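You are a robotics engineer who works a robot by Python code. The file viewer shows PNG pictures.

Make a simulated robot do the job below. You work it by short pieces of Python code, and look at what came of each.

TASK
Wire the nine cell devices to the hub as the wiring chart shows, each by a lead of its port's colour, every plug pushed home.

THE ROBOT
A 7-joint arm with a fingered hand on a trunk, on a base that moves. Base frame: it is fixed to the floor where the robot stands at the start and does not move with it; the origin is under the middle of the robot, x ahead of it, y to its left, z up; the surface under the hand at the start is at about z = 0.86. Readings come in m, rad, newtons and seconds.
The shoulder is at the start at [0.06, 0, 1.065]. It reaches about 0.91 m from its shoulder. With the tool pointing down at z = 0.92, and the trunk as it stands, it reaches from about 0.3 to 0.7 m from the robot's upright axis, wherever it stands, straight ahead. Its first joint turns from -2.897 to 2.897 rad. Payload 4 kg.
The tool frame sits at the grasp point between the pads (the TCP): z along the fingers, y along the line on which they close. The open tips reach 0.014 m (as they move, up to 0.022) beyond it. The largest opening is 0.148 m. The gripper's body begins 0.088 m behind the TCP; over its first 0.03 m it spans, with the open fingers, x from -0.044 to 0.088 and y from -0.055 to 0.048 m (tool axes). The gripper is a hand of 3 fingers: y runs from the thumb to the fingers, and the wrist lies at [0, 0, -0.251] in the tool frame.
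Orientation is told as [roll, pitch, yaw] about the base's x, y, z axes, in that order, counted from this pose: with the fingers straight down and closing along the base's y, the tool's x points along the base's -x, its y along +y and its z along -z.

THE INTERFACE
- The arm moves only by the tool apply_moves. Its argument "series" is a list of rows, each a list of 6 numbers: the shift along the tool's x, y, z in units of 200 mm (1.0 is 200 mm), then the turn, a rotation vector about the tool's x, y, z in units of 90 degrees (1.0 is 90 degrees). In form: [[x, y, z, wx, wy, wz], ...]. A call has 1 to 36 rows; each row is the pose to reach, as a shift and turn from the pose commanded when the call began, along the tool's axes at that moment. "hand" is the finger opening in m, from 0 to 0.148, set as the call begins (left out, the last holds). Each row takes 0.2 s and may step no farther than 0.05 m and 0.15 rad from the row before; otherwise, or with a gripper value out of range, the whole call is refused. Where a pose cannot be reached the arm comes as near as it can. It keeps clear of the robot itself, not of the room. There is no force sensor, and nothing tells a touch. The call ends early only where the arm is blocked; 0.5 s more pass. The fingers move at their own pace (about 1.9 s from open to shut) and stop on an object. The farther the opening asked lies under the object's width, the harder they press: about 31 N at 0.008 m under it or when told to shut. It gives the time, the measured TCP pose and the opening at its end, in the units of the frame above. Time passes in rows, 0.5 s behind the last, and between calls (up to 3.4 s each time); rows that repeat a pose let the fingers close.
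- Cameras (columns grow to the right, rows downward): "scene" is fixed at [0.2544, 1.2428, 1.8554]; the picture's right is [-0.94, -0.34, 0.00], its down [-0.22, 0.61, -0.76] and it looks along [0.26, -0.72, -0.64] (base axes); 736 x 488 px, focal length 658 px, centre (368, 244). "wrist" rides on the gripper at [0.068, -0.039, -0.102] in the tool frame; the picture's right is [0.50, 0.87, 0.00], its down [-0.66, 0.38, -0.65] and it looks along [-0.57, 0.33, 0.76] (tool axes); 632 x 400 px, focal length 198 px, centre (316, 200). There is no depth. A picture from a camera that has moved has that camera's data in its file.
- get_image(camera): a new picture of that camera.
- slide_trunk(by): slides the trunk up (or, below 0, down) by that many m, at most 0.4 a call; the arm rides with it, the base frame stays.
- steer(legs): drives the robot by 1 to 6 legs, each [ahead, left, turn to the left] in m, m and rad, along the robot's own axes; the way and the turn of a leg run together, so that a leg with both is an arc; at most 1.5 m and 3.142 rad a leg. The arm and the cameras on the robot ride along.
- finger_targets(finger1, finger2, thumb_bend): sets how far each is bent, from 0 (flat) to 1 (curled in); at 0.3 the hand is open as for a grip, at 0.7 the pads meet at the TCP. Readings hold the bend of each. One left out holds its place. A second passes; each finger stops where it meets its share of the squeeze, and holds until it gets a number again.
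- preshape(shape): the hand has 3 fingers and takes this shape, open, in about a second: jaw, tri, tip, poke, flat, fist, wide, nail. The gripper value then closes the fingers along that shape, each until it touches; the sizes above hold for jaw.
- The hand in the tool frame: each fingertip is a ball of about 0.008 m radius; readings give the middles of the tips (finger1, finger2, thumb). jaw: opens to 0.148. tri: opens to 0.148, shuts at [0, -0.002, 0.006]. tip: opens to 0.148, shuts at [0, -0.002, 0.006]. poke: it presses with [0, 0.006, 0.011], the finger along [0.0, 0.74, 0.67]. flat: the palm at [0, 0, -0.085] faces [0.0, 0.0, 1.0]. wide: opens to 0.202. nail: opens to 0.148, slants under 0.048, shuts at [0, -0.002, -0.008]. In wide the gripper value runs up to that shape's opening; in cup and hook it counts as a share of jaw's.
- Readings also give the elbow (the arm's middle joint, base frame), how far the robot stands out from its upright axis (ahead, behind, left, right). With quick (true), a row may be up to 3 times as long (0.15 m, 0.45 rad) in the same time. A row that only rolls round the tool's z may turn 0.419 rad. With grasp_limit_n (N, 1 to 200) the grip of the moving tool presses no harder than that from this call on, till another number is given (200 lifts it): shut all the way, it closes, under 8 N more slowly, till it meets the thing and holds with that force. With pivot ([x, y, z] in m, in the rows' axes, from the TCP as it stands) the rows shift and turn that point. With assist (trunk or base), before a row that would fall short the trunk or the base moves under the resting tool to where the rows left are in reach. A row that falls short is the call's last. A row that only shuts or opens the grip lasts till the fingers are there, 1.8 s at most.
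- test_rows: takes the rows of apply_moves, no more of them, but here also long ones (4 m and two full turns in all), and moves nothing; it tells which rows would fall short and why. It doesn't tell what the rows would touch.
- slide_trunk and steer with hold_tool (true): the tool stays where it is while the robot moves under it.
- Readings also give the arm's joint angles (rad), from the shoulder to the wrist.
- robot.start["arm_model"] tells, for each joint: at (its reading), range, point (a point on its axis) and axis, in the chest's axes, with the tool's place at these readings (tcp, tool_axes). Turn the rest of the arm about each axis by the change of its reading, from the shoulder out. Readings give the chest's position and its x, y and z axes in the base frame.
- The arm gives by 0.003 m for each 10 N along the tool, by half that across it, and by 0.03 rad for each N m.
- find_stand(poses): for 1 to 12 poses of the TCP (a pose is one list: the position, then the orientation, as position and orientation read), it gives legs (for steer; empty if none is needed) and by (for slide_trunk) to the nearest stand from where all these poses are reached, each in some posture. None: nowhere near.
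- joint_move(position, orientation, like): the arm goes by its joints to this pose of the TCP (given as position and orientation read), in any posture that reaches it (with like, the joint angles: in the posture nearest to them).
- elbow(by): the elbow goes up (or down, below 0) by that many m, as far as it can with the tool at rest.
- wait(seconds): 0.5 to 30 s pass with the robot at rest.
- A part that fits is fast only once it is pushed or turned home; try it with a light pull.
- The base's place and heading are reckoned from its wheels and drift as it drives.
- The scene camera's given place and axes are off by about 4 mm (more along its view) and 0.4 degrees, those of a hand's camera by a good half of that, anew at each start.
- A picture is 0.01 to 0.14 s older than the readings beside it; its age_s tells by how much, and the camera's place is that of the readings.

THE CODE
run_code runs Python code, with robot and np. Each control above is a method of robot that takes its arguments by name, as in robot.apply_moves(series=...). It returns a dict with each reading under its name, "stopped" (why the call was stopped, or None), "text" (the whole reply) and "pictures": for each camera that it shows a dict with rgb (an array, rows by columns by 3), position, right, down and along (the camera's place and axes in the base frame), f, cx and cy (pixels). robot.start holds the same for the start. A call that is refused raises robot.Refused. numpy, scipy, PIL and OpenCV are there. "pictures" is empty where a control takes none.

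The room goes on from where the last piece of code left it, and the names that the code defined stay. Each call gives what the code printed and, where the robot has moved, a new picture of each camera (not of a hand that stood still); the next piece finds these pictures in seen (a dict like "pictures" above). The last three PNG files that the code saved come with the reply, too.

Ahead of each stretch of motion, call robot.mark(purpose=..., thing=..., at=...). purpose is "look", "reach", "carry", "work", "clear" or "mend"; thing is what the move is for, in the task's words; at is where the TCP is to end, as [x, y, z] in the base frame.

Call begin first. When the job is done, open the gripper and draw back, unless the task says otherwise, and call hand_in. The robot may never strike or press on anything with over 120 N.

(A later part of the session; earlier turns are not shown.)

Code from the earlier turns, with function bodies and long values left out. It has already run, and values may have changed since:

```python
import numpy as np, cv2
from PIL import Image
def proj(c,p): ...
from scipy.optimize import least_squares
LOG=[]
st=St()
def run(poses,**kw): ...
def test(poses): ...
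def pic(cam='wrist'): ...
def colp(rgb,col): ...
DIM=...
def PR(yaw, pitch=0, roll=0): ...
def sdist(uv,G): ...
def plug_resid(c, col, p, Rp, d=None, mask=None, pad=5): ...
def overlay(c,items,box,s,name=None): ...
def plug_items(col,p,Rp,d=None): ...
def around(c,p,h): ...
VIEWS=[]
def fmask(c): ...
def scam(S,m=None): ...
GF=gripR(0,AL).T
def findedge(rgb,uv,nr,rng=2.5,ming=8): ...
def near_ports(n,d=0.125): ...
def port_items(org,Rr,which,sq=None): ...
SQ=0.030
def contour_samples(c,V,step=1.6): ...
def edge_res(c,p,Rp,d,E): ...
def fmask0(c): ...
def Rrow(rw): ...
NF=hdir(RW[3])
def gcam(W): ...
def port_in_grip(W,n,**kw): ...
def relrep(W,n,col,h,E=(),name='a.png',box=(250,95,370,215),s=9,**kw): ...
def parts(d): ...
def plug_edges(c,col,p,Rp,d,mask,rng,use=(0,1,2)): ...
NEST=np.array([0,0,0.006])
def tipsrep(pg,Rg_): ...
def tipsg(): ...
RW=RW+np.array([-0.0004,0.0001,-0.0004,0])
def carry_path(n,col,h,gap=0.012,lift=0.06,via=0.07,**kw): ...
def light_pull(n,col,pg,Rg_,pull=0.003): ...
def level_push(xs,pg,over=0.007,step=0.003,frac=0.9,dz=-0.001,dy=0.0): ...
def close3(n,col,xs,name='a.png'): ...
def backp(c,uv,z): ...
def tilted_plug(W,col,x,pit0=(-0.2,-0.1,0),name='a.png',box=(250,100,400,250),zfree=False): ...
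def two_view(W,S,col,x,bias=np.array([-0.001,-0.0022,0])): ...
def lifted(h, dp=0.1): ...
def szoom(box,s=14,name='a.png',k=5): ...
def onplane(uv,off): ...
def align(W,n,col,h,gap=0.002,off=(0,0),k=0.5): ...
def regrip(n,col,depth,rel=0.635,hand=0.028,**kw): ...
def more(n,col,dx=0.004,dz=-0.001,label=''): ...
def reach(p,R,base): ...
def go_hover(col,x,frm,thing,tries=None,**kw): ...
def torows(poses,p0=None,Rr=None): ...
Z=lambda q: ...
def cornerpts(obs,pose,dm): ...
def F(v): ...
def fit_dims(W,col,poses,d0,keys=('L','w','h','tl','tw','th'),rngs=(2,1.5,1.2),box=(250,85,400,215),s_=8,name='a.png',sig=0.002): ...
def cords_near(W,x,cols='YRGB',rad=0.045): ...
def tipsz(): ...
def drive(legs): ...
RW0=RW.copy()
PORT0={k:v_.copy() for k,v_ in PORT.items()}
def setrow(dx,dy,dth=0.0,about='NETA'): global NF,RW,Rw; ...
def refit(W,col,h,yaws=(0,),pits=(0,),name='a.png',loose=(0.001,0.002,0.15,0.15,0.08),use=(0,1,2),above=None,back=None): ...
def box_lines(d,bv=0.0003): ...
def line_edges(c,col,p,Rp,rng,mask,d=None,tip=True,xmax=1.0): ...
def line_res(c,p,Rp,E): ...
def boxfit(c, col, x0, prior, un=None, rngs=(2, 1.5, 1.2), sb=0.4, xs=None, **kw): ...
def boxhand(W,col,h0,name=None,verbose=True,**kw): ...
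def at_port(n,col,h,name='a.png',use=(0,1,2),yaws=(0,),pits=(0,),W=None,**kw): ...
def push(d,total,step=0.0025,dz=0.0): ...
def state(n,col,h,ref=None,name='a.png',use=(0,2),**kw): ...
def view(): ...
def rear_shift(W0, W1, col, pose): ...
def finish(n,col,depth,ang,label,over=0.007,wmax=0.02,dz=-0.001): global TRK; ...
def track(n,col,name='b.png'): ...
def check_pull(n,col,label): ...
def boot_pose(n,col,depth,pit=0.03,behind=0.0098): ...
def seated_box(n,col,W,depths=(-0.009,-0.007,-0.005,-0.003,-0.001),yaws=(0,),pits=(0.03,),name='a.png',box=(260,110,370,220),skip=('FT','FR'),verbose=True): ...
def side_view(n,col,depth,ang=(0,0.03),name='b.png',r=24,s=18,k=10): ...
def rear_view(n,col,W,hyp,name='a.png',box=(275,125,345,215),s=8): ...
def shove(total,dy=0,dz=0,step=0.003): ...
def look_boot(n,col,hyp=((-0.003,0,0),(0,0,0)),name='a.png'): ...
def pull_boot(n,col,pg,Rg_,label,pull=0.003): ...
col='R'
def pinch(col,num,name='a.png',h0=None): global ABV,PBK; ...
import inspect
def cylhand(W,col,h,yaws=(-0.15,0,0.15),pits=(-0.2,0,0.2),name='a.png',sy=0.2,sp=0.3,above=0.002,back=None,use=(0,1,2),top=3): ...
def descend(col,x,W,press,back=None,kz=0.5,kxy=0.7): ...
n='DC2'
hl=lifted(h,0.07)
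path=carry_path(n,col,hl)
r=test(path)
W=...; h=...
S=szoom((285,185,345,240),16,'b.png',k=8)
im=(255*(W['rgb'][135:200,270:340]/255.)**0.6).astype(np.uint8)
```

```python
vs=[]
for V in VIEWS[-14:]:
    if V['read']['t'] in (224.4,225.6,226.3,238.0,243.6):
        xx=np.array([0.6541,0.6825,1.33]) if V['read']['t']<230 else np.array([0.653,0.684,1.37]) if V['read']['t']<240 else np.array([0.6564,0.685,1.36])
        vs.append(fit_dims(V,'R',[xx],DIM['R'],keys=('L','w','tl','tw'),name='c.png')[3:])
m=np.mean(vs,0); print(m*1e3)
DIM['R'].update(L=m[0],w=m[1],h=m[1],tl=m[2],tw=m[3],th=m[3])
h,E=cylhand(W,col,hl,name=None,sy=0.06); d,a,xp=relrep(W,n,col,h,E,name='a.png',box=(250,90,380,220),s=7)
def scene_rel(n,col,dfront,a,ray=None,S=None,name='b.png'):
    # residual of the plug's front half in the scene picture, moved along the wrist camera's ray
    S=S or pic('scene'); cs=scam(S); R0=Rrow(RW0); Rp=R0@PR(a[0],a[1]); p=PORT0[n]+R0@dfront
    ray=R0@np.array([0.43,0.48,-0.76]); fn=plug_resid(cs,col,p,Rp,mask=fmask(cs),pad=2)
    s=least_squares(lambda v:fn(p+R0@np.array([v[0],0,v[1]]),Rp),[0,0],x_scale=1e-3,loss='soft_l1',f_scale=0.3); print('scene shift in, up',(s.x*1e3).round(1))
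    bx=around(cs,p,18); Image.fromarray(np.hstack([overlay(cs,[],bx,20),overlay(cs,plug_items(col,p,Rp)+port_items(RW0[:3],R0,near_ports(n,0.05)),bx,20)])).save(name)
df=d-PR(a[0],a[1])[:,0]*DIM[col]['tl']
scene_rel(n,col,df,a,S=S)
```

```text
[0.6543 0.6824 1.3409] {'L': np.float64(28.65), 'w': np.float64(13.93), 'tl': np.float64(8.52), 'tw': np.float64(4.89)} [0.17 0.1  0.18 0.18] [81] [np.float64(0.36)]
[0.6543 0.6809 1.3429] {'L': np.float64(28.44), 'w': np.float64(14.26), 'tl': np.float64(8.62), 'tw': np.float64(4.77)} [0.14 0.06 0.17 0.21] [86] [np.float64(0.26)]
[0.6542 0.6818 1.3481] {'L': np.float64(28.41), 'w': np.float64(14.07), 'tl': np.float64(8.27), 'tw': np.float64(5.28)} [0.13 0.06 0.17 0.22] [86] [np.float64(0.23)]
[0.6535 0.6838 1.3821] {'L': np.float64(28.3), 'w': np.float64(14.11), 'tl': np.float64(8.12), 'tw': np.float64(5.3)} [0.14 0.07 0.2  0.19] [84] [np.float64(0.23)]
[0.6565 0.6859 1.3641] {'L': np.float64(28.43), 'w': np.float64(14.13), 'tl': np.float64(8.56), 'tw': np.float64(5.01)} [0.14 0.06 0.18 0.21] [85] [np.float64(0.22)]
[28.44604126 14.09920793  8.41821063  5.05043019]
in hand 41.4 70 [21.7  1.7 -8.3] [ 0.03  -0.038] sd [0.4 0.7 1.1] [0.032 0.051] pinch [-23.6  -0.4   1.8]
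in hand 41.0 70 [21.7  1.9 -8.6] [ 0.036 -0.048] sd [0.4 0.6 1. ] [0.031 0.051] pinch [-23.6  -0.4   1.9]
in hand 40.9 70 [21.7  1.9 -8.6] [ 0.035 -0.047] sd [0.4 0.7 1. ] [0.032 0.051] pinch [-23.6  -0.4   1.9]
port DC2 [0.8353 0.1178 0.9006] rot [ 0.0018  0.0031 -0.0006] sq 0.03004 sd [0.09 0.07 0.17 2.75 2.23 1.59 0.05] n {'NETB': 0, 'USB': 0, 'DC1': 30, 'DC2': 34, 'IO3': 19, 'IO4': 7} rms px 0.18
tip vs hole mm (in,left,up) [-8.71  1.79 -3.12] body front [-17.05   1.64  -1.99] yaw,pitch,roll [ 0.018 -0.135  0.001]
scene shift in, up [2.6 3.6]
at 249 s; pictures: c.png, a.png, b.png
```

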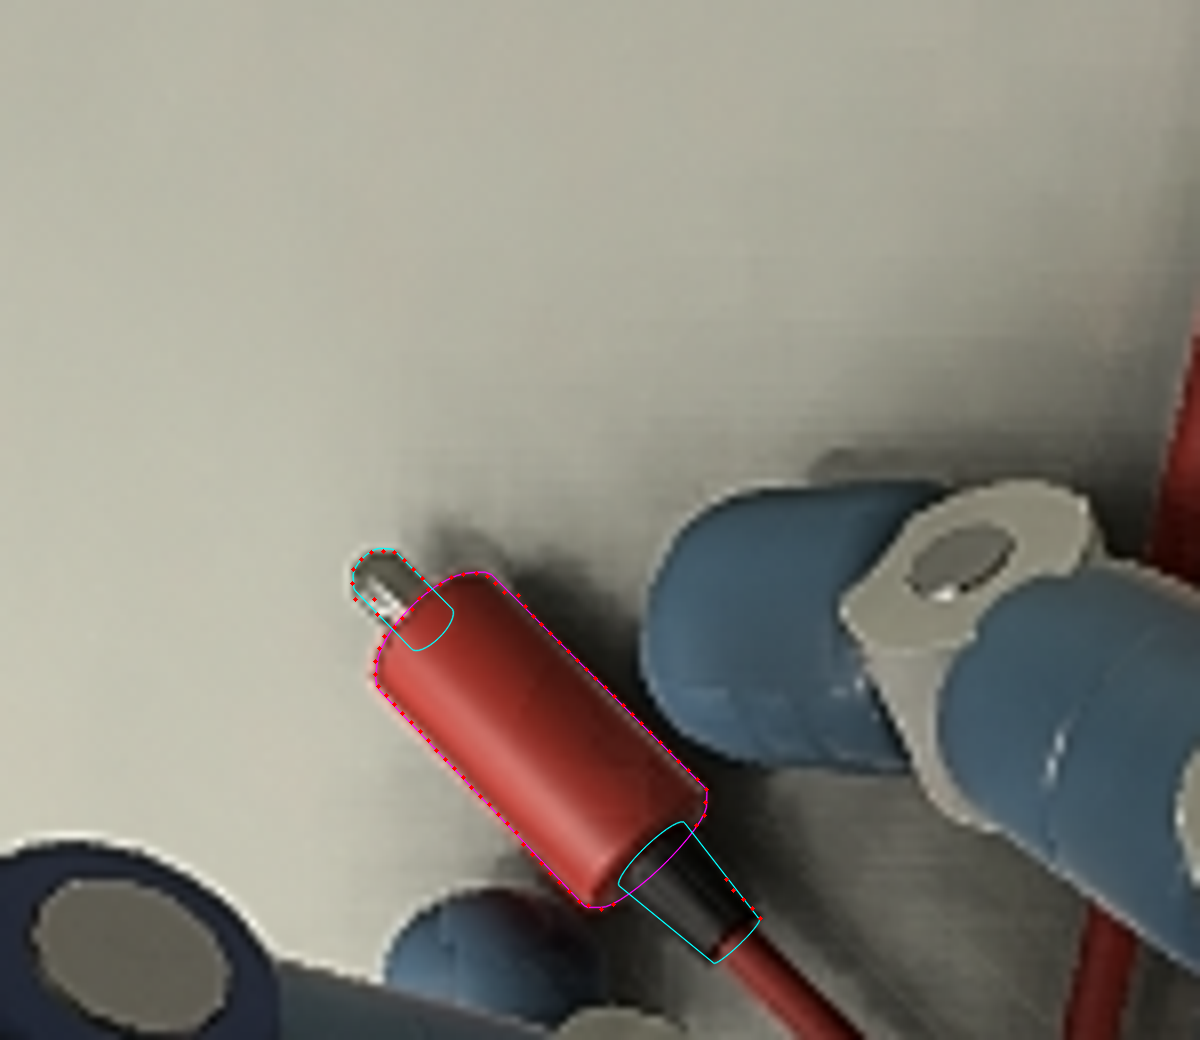

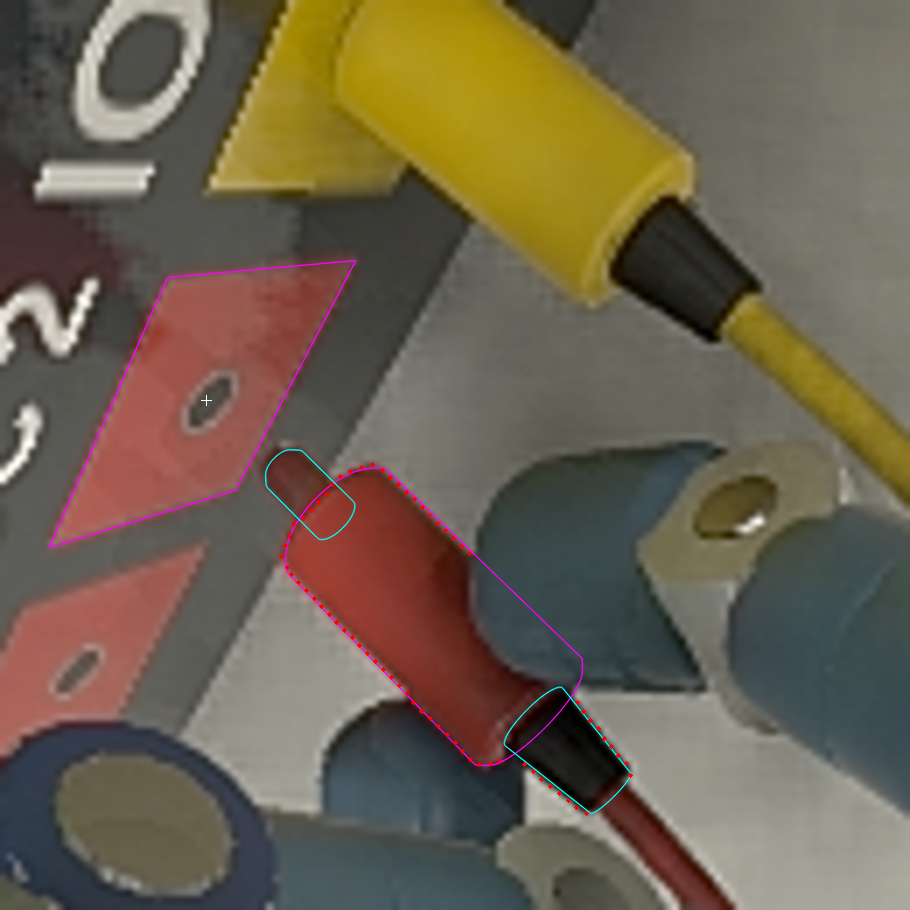

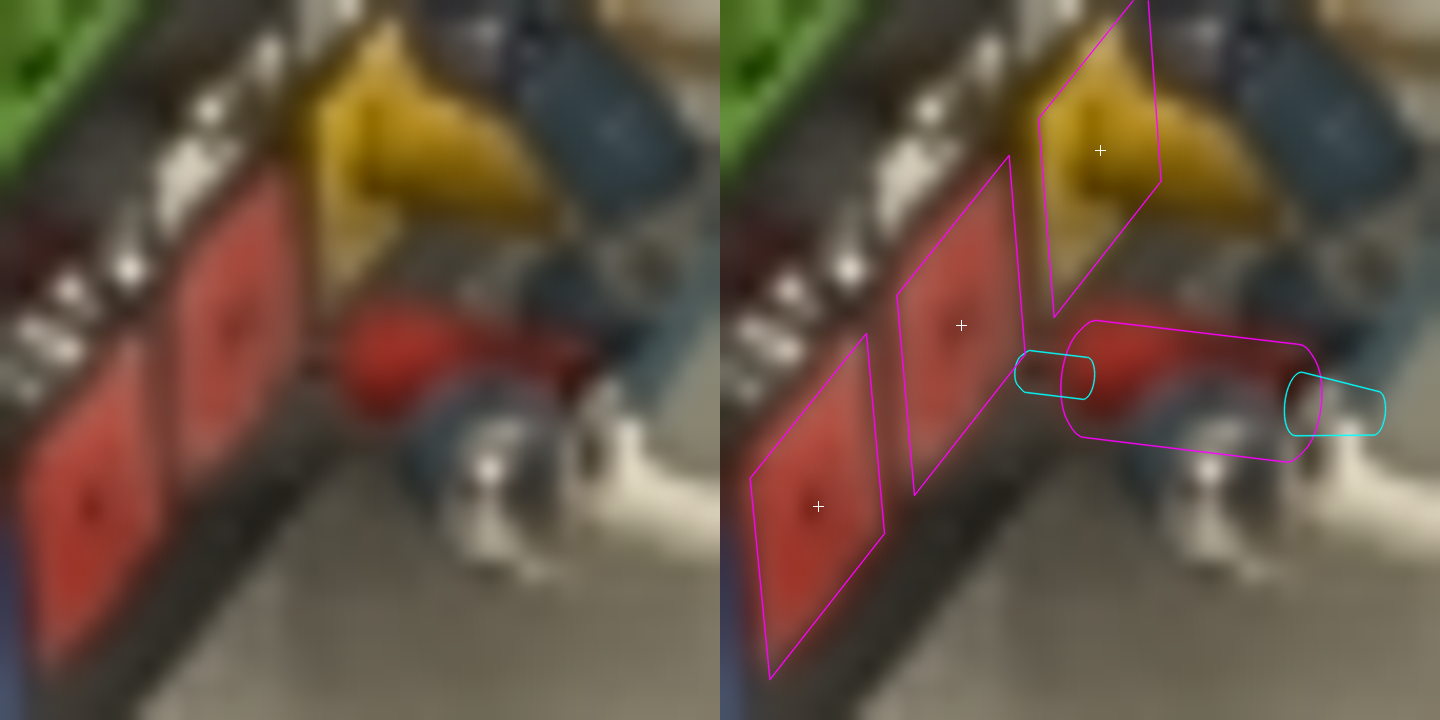

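```python
def sq_uv(cs,n):
    R0=Rrow(RW0); k=SQ/2; return proj(cs,PORT0[n]+np.array([[0,-k,-k],[0,k,-k],[0,k,k],[0,-k,k]])@R0.T)
def scene_shift(cs,ns,excl=None):
    rs=[]
    for m_ in ns:
        uv=sq_uv(cs,m_); x0,y0=np.floor(uv.min(0)-2).astype(int); x1,y1=np.ceil(uv.max(0)+2).astype(int)
        G=np.stack(np.meshgrid(np.arange(x0,x1)+.5,np.arange(y0,y1)+.5),-1).reshape(-1,2); a=cs['rgb'][y0:y1,x0:x1].reshape(-1,3).astype(float)
        ch=a.max(1)-a.min(1); sd=sdist(uv,G); ins=np.median(ch[sd<-1.2]); k=abs(sd)<1.3
        if excl is not None: k&=sdist(excl,G)>1.5
        rs.append((uv,G[k],np.clip((ch[k]-8)/(ins-8),0,1.2)))
    F=lambda v:np.concatenate([1/(1+np.exp((sdist(uv+v[:2],G)-v[2])/0.5))-p for uv,G,p in rs])
    return least_squares(F,[0,0,0],loss='soft_l1',f_scale=0.2).x
def pin_edges(c,col,p,Rp,d,rng=1.5):
    ps=parts(d); Vs=[v@Rp.T+p for v in ps]; i0,i1,t,uv,nr=contour_samples(c,Vs[1]); off,ok,cin,cout=findedge(c['rgb'],uv,nr,rng,ming=4)
    ok&=sdist(proj(c,Vs[0]),uv)>1.5
    return [(1,i0[i],i1[i],t[i,0],uv[i]+off[i]*nr[i],nr[i]) for i in np.where(ok)[0]]
def joint(W,S,n,col,h,ports=None,above=0.0015,sy=0.05,name='a.png',wS=1.0,front=0.014):
    t=np.array(W['read']['fingertips'])[:2].mean(0)@GF; c=gcam(W); m=fmask0(c); d=DIM[col]; box=d['kind']=='box'
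    pg,Rg_,_,og=port_in_grip(W,n,verbose=False); cs=scam(S); R0=Rrow(RW0)
    un=lambda x:(x[:3],PR(x[3],x[4],x[5]),d); ws=lambda x:(PORT0[n]+R0@Rg_.T@(x[:3]-pg),R0@Rg_.T@PR(*x[3:6]))
    x=np.r_[h,0.0]; p_,R_=ws(x); sh=scene_shift(cs,ports or [n],proj(cs,parts(d)[0]@R_.T+p_))
    dF=dict(d); dF['L']=front
    uvb=proj(cs,parts(d)[0]@R_.T+p_)+sh[:2]; uvf=proj(cs,parts(dF)[0]@R_.T+p_)+sh[:2]
    x0,y0=np.floor(uvf.min(0)-3).astype(int); x1,y1=np.ceil(uvf.max(0)+3).astype(int)
    G=np.stack(np.meshgrid(np.arange(x0,x1)+.5,np.arange(y0,y1)+.5),-1).reshape(-1,2); a_=cs['rgb'][y0:y1,x0:x1].reshape(-1,3).astype(float)
    chrom={'R':a_[:,0]-a_[:,1],'Y':a_[:,1]-a_[:,2],'G':a_[:,1]-a_[:,0],'B':a_[:,2]-a_[:,0]}[col]; pr=colp(a_,col)
    k=(sdist(uvf,G)<2.2)&~fmask(cs)[y0:y1,x0:x1].ravel()&(sdist(sq_uv(cs,n)+sh[:2],G)>1.0); G=G[k]; pr=pr[k]
    for rng in(2,1.5,1.3):
        E=plug_edges(c,col,*un(x),m,rng,(0,2))+pin_edges(c,col,*un(x),rng); w=np.ones(len(E)); body=np.array([e[0]==0 for e in E])
        for it in range(2):
            def F(x):
                q=(t-x[:3])@PR(*x[3:6]); p_,R_=ws(x); sm=1/(1+np.exp(np.clip(sdist(proj(cs,parts(d)[0]@R_.T+p_)+sh[:2],G)/0.45,-30,30)))
                return np.r_[w*(edge_res(c,*un(x),E)+x[6]*body)/0.7,q[1]/0.0006,(q[2]-above)/0.002,x[3]/sy,(x[4]-0.05)/0.3,x[5]/(0.1 if box else 1e-3),x[6]/0.15,wS*(sm-pr)/0.35]
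            s=least_squares(F,x,x_scale=[1e-3]*3+[.03]*3+[.1]); x=s.x; w=1/np.sqrt(1+((edge_res(c,*un(x),E)+x[6]*body)/0.4)**2)
    sd=np.sqrt(np.diag(np.linalg.inv(s.jac.T@s.jac))); h=x[:6]
    print('joint',(x[:3]*1e3).round(1),x[3:].round(3),'sd',(sd[:3]*1e3).round(1),sd[3:].round(3),'pinch',(((t-x[:3])@PR(*x[3:6]))*1e3).round(1),'scene shift px',sh.round(2),'n',len(E),len(G))
    dd,a,xp=relrep(W,n,col,h,E,name=name,verbose=False,box=(260,115,370,215),s=8)
    p_,R_=ws(x); cs2=dict(cs); cs2['cx']+=sh[0]; cs2['cy']+=sh[1]; bx=around(cs,p_,16)
    Image.fromarray(np.hstack([overlay(cs2,[],bx,16),overlay(cs2,plug_items(col,p_,R_)+port_items(RW0[:3],R0,near_ports(n,0.05)),bx,16)])).save('b.png')
    return h,dd,a
h1,d,a=joint(W,S,n,col,h,['DC1','DC2'],wS=0.0)
h,d,a=joint(W,S,n,col,h,['DC1','DC2'])
```

```text
joint [21.5  1.  -7.1] [ 0.005  0.001  0.    -0.202] sd [0.4 0.5 0.8] [0.018 0.029 0.001 0.105] pinch [-23.3  -0.3   1.5] scene shift px [-0.08 -0.59  0.45] n 82 109
tip vs hole mm (in,left,up) [-8.75  0.88 -1.56] body front [-17.13   0.93  -0.75] yaw,pitch,roll [-0.007 -0.096 -0.002]
joint [21.4  0.8 -6.8] [ 0.045 -0.064 -0.    -0.284] sd [0.2 0.2 0.4] [0.015 0.023 0.001 0.093] pinch [-23.1   0.8  -0.2] scene shift px [-0.08 -0.59  0.45] n 79 109
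tip vs hole mm (in,left,up) [-8.95  1.06 -1.82] body front [-17.25   0.78  -0.47] yaw,pitch,roll [ 0.034 -0.161  0.002]
at 249 s; pictures: a.png, b.png
```

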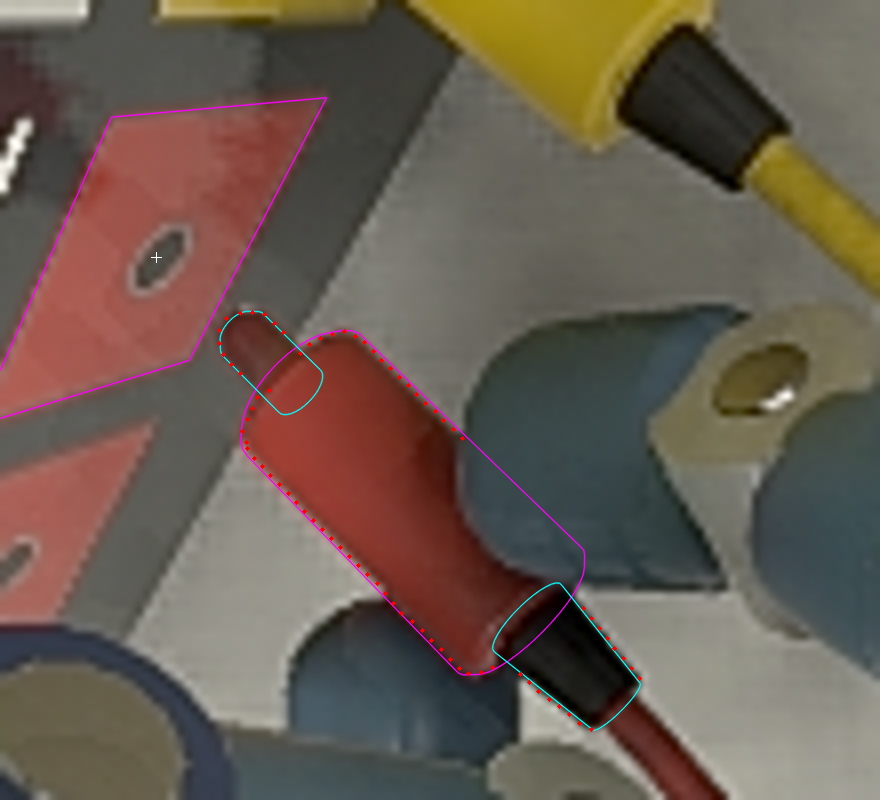

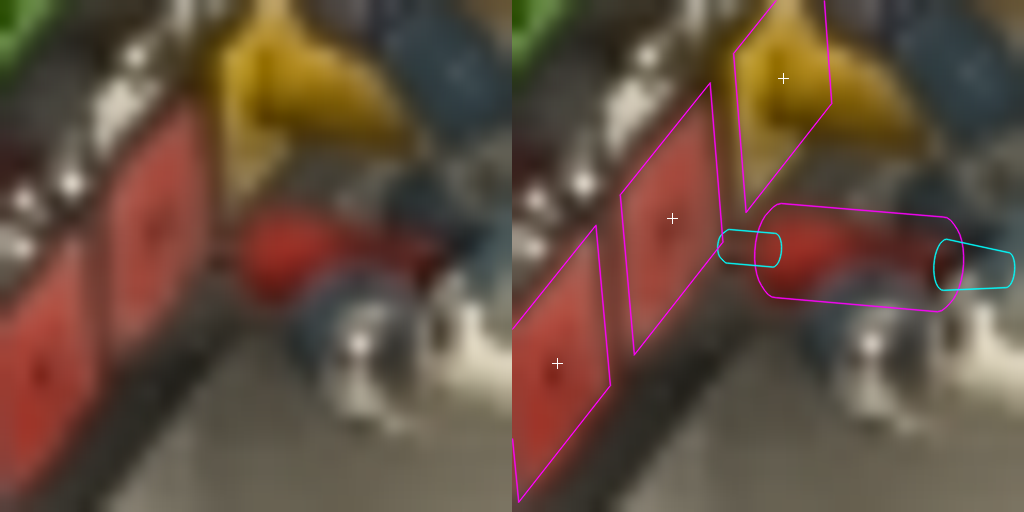

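```python
h=h1+np.array([-0.0002,-0.0002,0.0003,-0.003,0.012,0])
robot.mark(purpose='work',thing='put the red plug into DC 2',at=(st.p+NF*0.014).tolist())
align(W,n,col,h,gap=0.002)
W=view(); d,a,xp=relrep(W,n,col,h,name='a.png',verbose=False,box=(260,115,370,215),s=8); tipsz()
```

```text
t 249.5 rows 3 err mm [ 0.1 -1.2  1.5] rad [ 0.001 -0.004 -0.003] q [0.016, 0.742, -0.311, 1.569, 1.002, 0.351, 2.124] 
tip vs hole mm (in,left,up) [-2.11 -0.16 -0.15] body front [-10.52  -0.15  -0.12] yaw,pitch,roll [-0.001 -0.004  0.   ]
tips [[-1.9, -11.9, -5.9], [-1.6, 13.1, -5.2]] above table [41.8 42.5] [0.69, 0.68, 1.0]
at 250 s; pictures: scene, wrist, a.png
```

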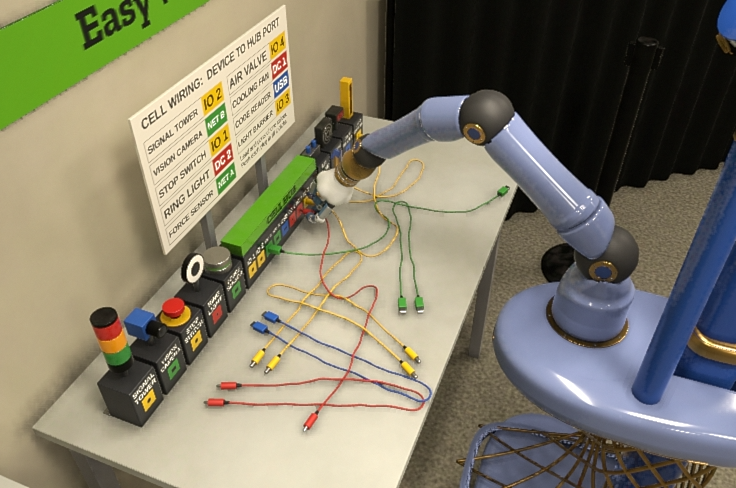

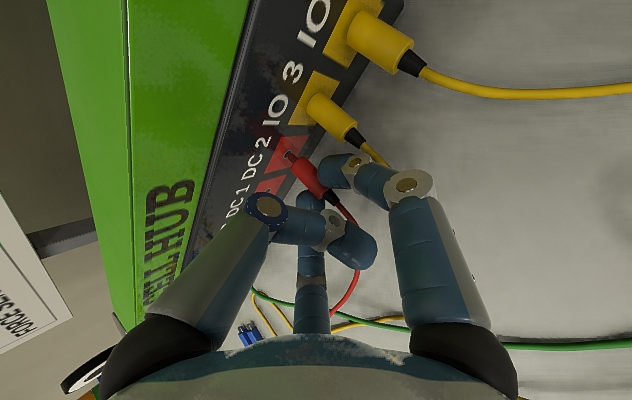

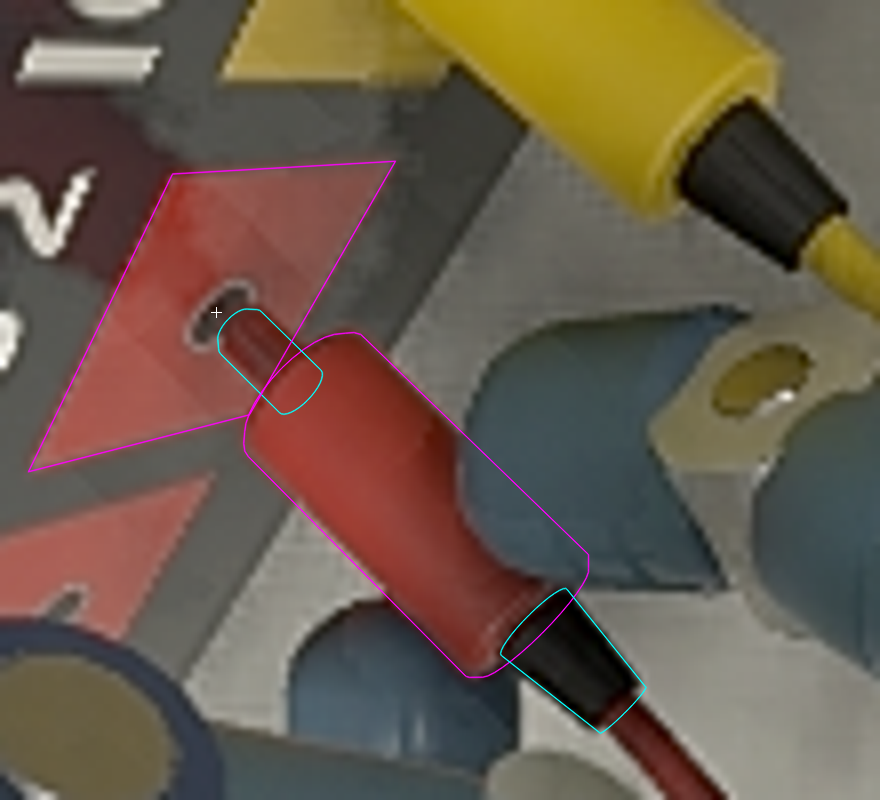

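```python
push(d*[1,.85,.85],-d[0]+0.0058)
W,h2,d,a=state(n,col,h+[-.001,0,0,0,0,0])
```

```text
t 251.4 rows 5 err mm [-0.2 -0.3  1.6] rad [ 0.    -0.001 -0.005] q [0.003, 0.759, -0.328, 1.539, 0.99, 0.368, 2.152] 
in hand mm [19.11  0.65 -7.14] ypr [0.009 0.02  0.   ] sd [0.34 0.48 0.76] [0.019 0.032 0.001] n 71 rms 0.4
hand vs port [-25.73  -0.64   7.38] minus command [-0.57  0.72  1.55] tips [[-3.4, -10.9, -7.3], [-4.2, 13.1, -6.8]] [0.68, 0.67, 1.0]
tip vs hole mm (in,left,up) [ 1.66  0.01 -0.1 ] body front [-6.76 -0.04 -0.11] yaw,pitch,roll [0.006 0.002 0.   ]
at 251 s; pictures: scene, wrist, a.png
```

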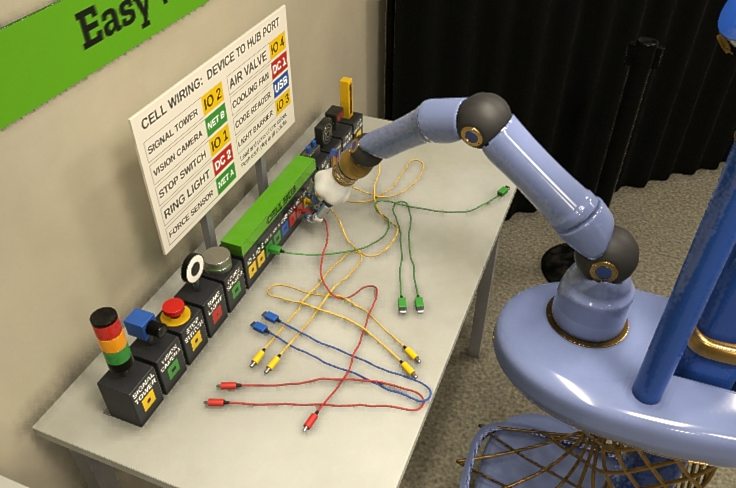

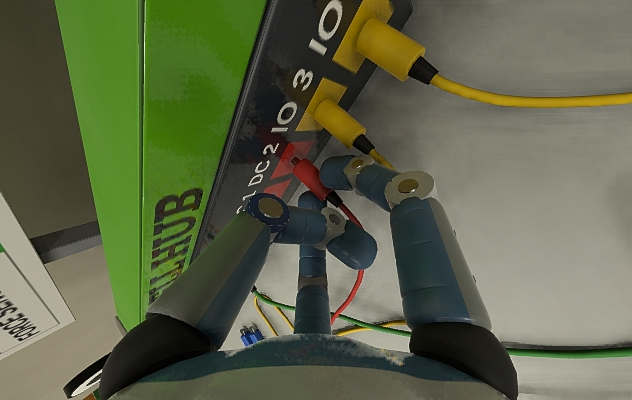

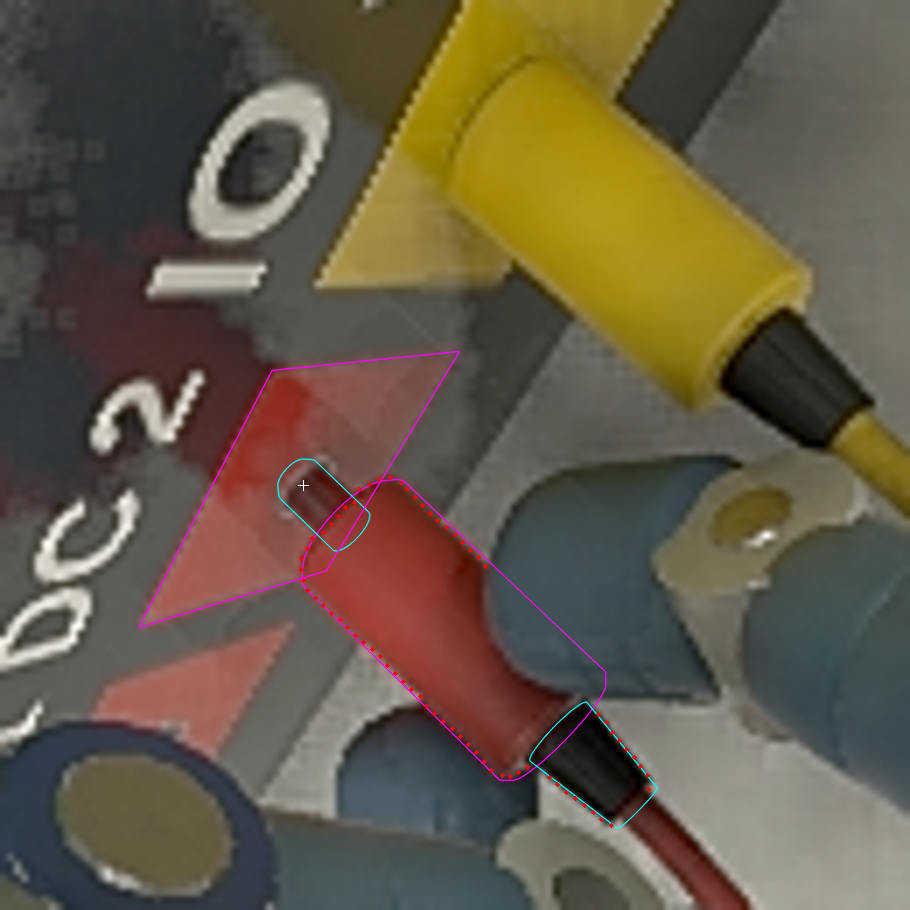

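```python
run([(st.p+NF*0.0018,st.R),(st.p+NF*0.0035,st.R)])
W,h2,d,a=state(n,col,h2+[-.0005,0,0,0,0,0])
```

```text
t 252.3 rows 2 err mm [-1.2 -0.3  0.1] rad [ 0.    -0.001 -0.005] q [-0.002, 0.768, -0.335, 1.527, 0.986, 0.374, 2.162] 
in hand mm [17.97  0.62 -7.27] ypr [ 0.017  0.034 -0.   ] sd [0.36 0.48 0.77] [0.019 0.033 0.001] n 69 rms 0.43
hand vs port [-23.48  -0.32   6.84] minus command [-1.82  1.04  1.02] tips [[-3.5, -11.9, -7.9], [-5.2, 12.6, -7.3]] [0.68, 0.67, 1.0]
tip vs hole mm (in,left,up) [ 2.76  0.37 -0.65] body front [-5.65  0.25 -0.78] yaw,pitch,roll [0.014 0.015 0.001]
at 252 s; pictures: scene, wrist, a.png
```

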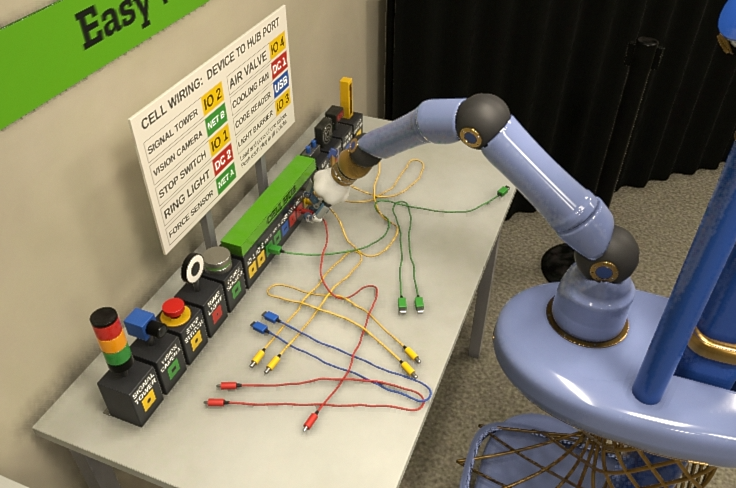

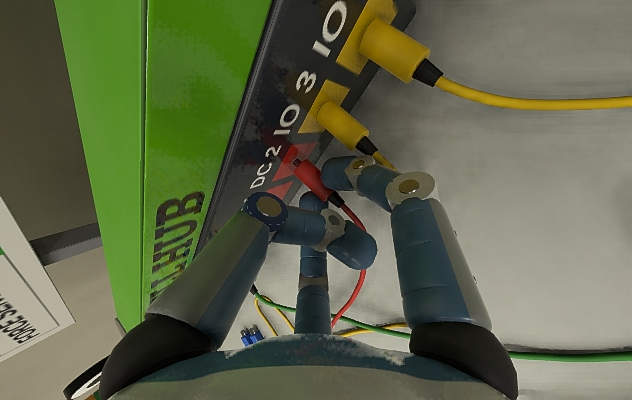

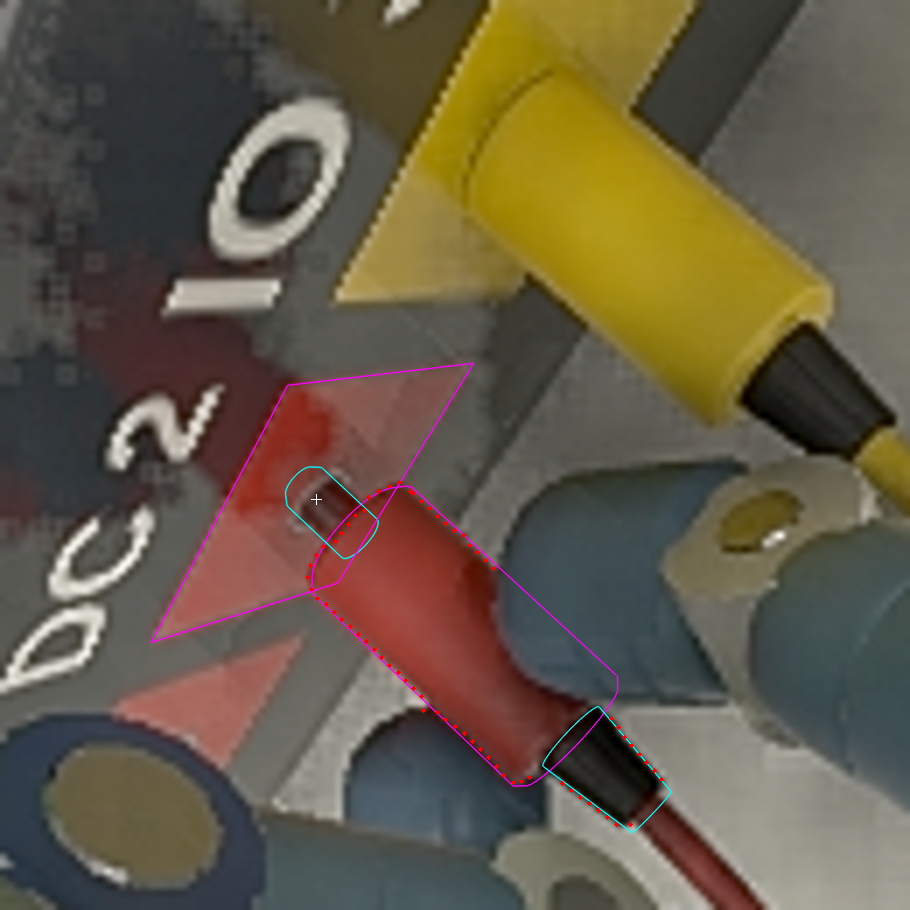

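```python
run([(st.p+NF*0.0022,st.R)])
W,h2,d,a=state(n,col,h2+[-.0005,0,0,0,0,0],name=None)
ok,xs,pg,Rg_=regrip(n,col,d[0]-DIM[col]['tl']); print(ok,xs)
```

```text
t 252.8 rows 1 err mm [-3.5  0.1  0.7] rad [ 0.     0.001 -0.005] q [-0.005, 0.775, -0.34, 1.515, 0.981, 0.38, 2.173] 
in hand mm [15.83  0.43 -7.68] ypr [ 0.022  0.041 -0.   ] sd [0.31 0.48 0.77] [0.019 0.033 0.001] n 70 rms 0.42
hand vs port [-21.11  -0.14   6.76] minus command [-1.65  1.22  0.94] tips [[-3.5, -11.9, -7.9], [-5.2, 12.6, -7.3]] [0.68, 0.67, 1.0]
tip vs hole mm (in,left,up) [ 2.98  0.43 -1.04] body front [-5.44  0.26 -1.23] yaw,pitch,roll [0.02  0.022 0.001]
DC2 body front to plate mm -4.91 yaw,pitch [-0.056  0.129] n 89 score 59.4 | hand vs port [-18.09   2.49   6.54] minus command [1.4 3.8 0.7]
every row is in reach
fingertips at the last pose, as now bent (base frame): [[0.818, 0.099, 0.884], [0.82, 0.136, 0.887], [0.774, 0.119, 0.885]]
t 257.6 rows 10 err mm [-2.5  0.2  3. ] rad [-0.    -0.    -0.014] q [1.117, 1.36, 1.155, 1.925, 0.04, -0.745, 1.911] 
DC2 body front to plate mm -5.02 yaw,pitch [-0.004  0.068] n 62 score 50.1 | hand vs port [-33.58  -1.86   2.09] minus command [-1.8  0.6  4.2]
tips vs port [[-31.3, -20.8, -9.0], [-31.0, 17.5, -10.2], [-20.8, -2.7, 21.4]] [0.63, 0.62, 0.63] 0.0277
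True [-0.0050173  -0.00421673  0.06842416 -0.00003804  0.00001601]
at 258 s; pictures: scene, wrist, a.png, b.png
```

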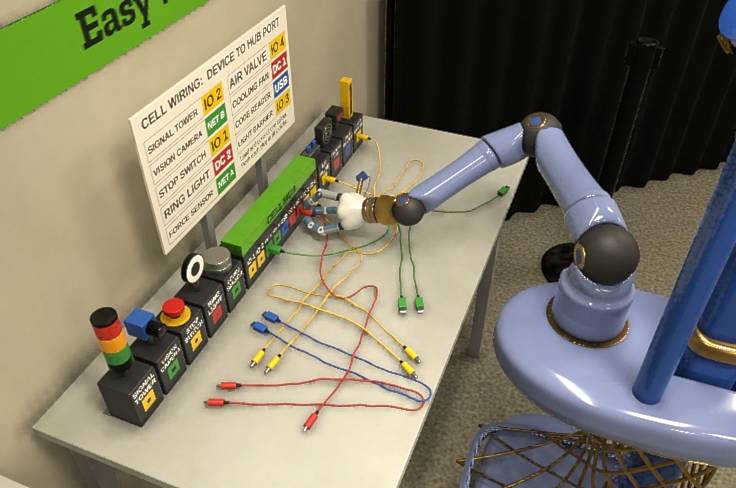

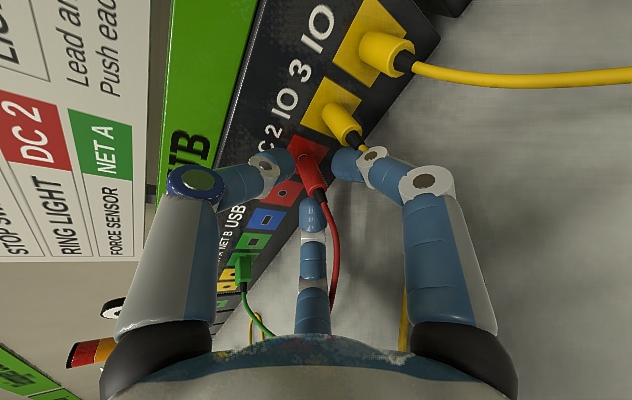

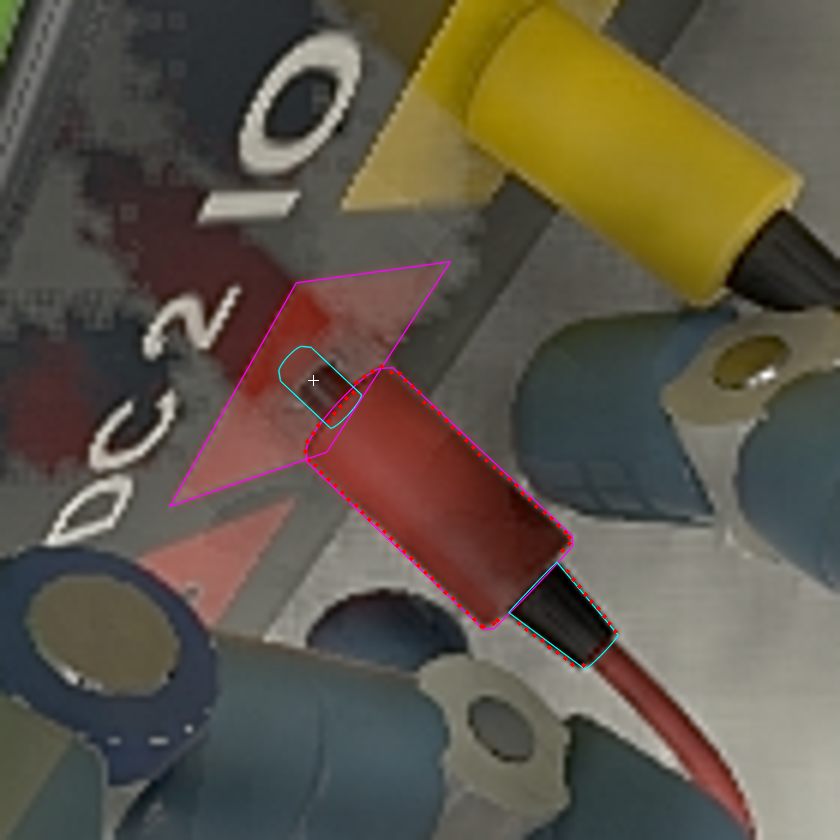

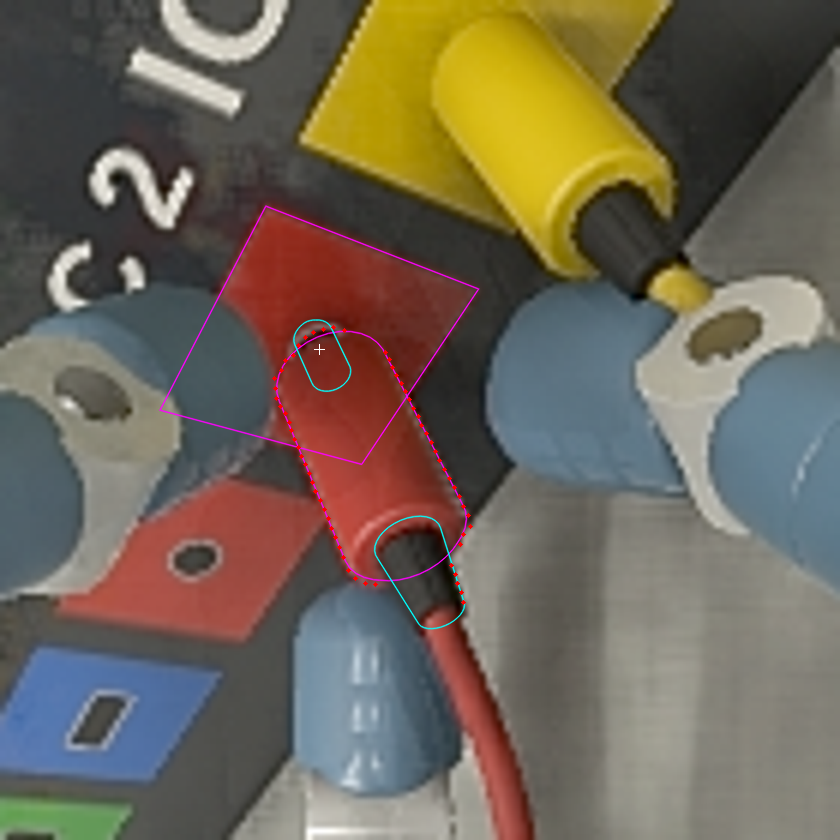

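```python
def nest_corr(xs,pg,Rg_,behind=0.020,k=0.8):
    nest=Rg_.T@(GF.T@NEST-pg); want=PR(xs[1],xs[2])@np.array([xs[0]-behind,0,0]); e=want-nest; print('nest off mm',(-e*1e3).round(1)); return np.clip(e*k,-0.003,0.003)
def finish(n,col,depth,ang,label,over=0.007,wmax=0.02,dz=-0.001,corr=np.zeros(3)):
    global TRK
    robot.mark(purpose='work',thing='push the plug home in %s'%label,at=(st.p+NF*(0.001-depth)).tolist())
    run([(st.p+Rrow(RW)@corr,st.R)]*(1 if not corr.any() else 2),hand=0.0); W0=view(); pg,Rg_,_,_=port_in_grip(W0,n,verbose=False); tipsrep(pg,Rg_)
    TRK=dict(W=W0,hand=-Rg_.T@pg,depth=depth,pose=(pg+Rg_@np.array([depth,0,0]),Rg_@PR(*ang)))
    if st.last['width']>wmax: print('grip too wide'); return False
    level_push(np.array([depth,ang[0],ang[1]]),pg,over=over,dz=dz,frac=0.9 if max(abs(np.array(ang)))>0.06 else 0)
    return check_pull(n,col,label)
corr=nest_corr(xs,pg,Rg_); print(corr)
```

```text
nest off mm [-2.9 -2.   2. ]
[ 0.0023288  0.001637  -0.0015785]
at 258 s; pictures: none, as the robot has not moved
```

```python
ok=finish(n,col,xs[0],(xs[1],0.05),'DC 2',corr=corr*[0.6,1,1]); print(ok)
```

```text
t 258.6 rows 2 err mm [-3.1 -0.8  2.2] rad [-0.    -0.001 -0.016] q [1.112, 1.365, 1.154, 1.92, 0.037, -0.747, 1.911] 
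tips vs port [[-26.9, -16.5, -9.3], [-26.7, 12.9, -9.5], [-20.5, -1.1, 11.2]] [0.65, 0.65, 0.68] 0.0094
t 260.8 rows 6 err mm [-10.3  -2.    5.4] rad [-0.    -0.001 -0.014] q [1.101, 1.368, 1.154, 1.897, 0.04, -0.733, 1.909] 
DC2 body front to plate mm -4.29 yaw,pitch [0.004 0.114] n 28 score 17.8 | hand vs port [-28.34  -1.78   1.32] minus command [-10.  -1.   6.]
tips vs port [[-26.1, -11.5, -5.5], [-26.5, 10.0, -8.6], [-21.8, -2.4, 8.3]] [0.69, 0.67, 0.68] 0.0117
tracked: body front to plate mm -5.46 | hand went 2.57 plug in hand -3.01 across px -1.9 corr 0.99
not surely home
False
at 261 s; pictures: scene, wrist, b.png
```

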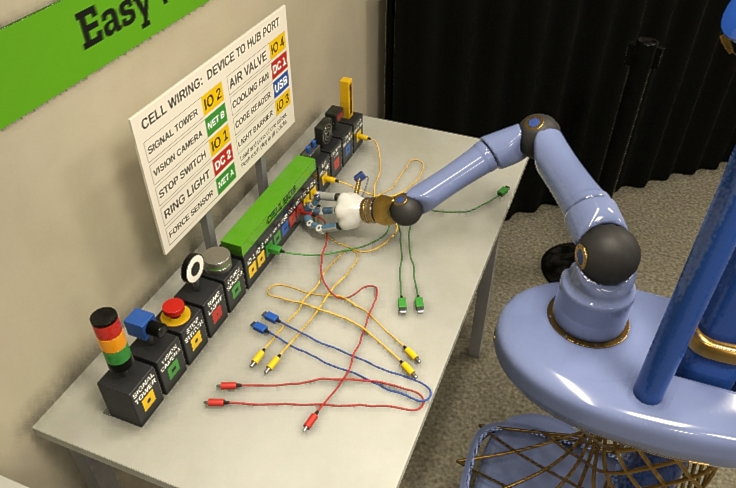

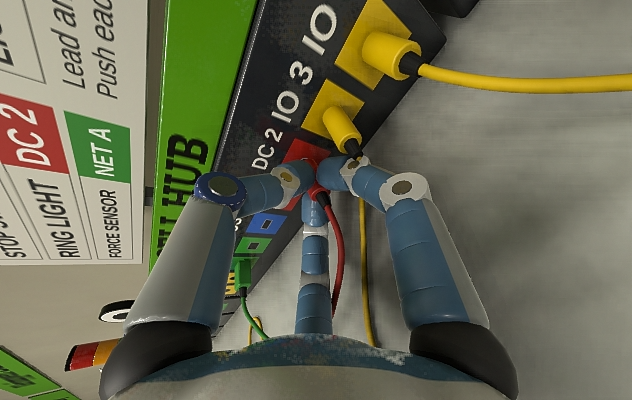

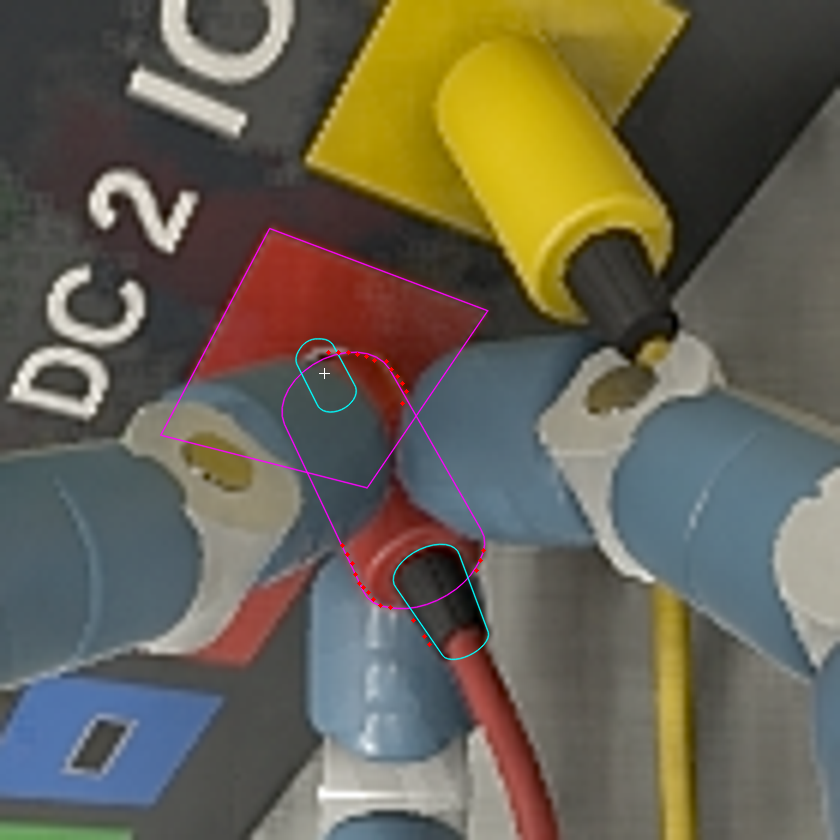

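```python
def crop(W,box,s,g=0.7):
    x0,y0,x1,y1=box; return cv2.resize((255*(W['rgb'][y0:y1,x0:x1]/255.)**g).astype(np.uint8),None,fx=s,fy=s,interpolation=cv2.INTER_CUBIC)
sel=[V for V in VIEWS if 140<V['read']['t']<146 or V['read']['t']>257]
seen_t=[];ims=[]
for V in sel:
    if V['read']['t'] in seen_t: continue
    seen_t.append(V['read']['t']); nn='IO3' if V['read']['t']<200 else 'DC2'
    pg_,Rg2,_,_=port_in_grip(V,nn,verbose=False); print(V['read']['t'],'hand',(-Rg2.T@pg_*1e3).round(1),'lag',((np.array(V['read']['position'])-V['cmd'][0])*1e3).round(1),V['read']['bend'],V['read']['joint angles'])
    ims.append(crop(V,(280,100,400,230),4))
while len(ims)%4: ims.append(ims[0]*0)
Image.fromarray(np.vstack([np.hstack(ims[i:i+4]) for i in range(0,len(ims),4)])).save('a.png')
S=szoom((280,160,440,260),9,'b.png')
for r in LOG:
    if 80<r['t']<86 or 105<r['t']<111: print(r['t'],r['position'],r['bend'])
```

```text
141.2 hand [-30.6  -0.2  -0. ] lag [0.7 0.3 0.1] [0.63, 0.62, 0.63] [0.044, 1.0, 0.318, 1.567, 0.363, -0.737, 2.66]
142.6 hand [-29.3  -0.9   0.8] lag [ 1.  -0.5  0.7] [0.68, 0.68, 0.68] [0.047, 1.002, 0.318, 1.564, 0.353, -0.738, 2.667]
143.8 hand [-25.3  -0.5   2.7] lag [-4.2  1.   1.2] [0.68, 0.67, 0.68] [0.04, 0.983, 0.305, 1.524, 0.428, -0.616, 2.608]
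144.5 hand [-21.2  -0.5   2.8] lag [-3.5  0.2  2.3] [0.68, 0.67, 0.68] [0.037, 0.991, 0.304, 1.504, 0.433, -0.607, 2.601]
145.0 hand [-22.   -0.6   2.7] lag [ 2.3 -0.1  1.2] [0.68, 0.67, 0.68] [0.04, 0.984, 0.307, 1.518, 0.429, -0.618, 2.606]
257.6 hand [-33.6  -1.9   2.1] lag [-2.5  0.2  3. ] [0.63, 0.62, 0.63] [1.117, 1.36, 1.155, 1.925, 0.04, -0.745, 1.911]
258.6 hand [-30.9  -1.4   0.8] lag [-3.1 -0.8  2.2] [0.65, 0.65, 0.68] [1.112, 1.365, 1.154, 1.92, 0.037, -0.747, 1.911]
260.8 hand [-28.3  -1.8   1.3] lag [-10.3  -2.    5.4] [0.69, 0.67, 0.68] [1.101, 1.368, 1.154, 1.897, 0.04, -0.733, 1.909]
81.1 [0.795, -0.0253, 0.8966] [0.62, 0.62, 0.63]
81.9 [0.7948, -0.0238, 0.899] [0.66, 0.66, 0.67]
83.7 [0.8016, -0.0242, 0.9046] [0.68, 0.69, 0.67]
84.6 [0.8059, -0.0235, 0.9053] [0.68, 0.69, 0.67]
85.2 [0.8041, -0.0242, 0.9062] [0.68, 0.69, 0.67]
106.1 [0.7885, -0.2486, 0.9008] [0.63, 0.62, 0.62]
107.6 [0.7891, -0.249, 0.9009] [0.68, 0.69, 0.67]
109.1 [0.7975, -0.2505, 0.9016] [0.68, 0.69, 0.67]
109.9 [0.7957, -0.2495, 0.901] [0.68, 0.69, 0.67]
at 261 s; pictures: a.png, b.png
```

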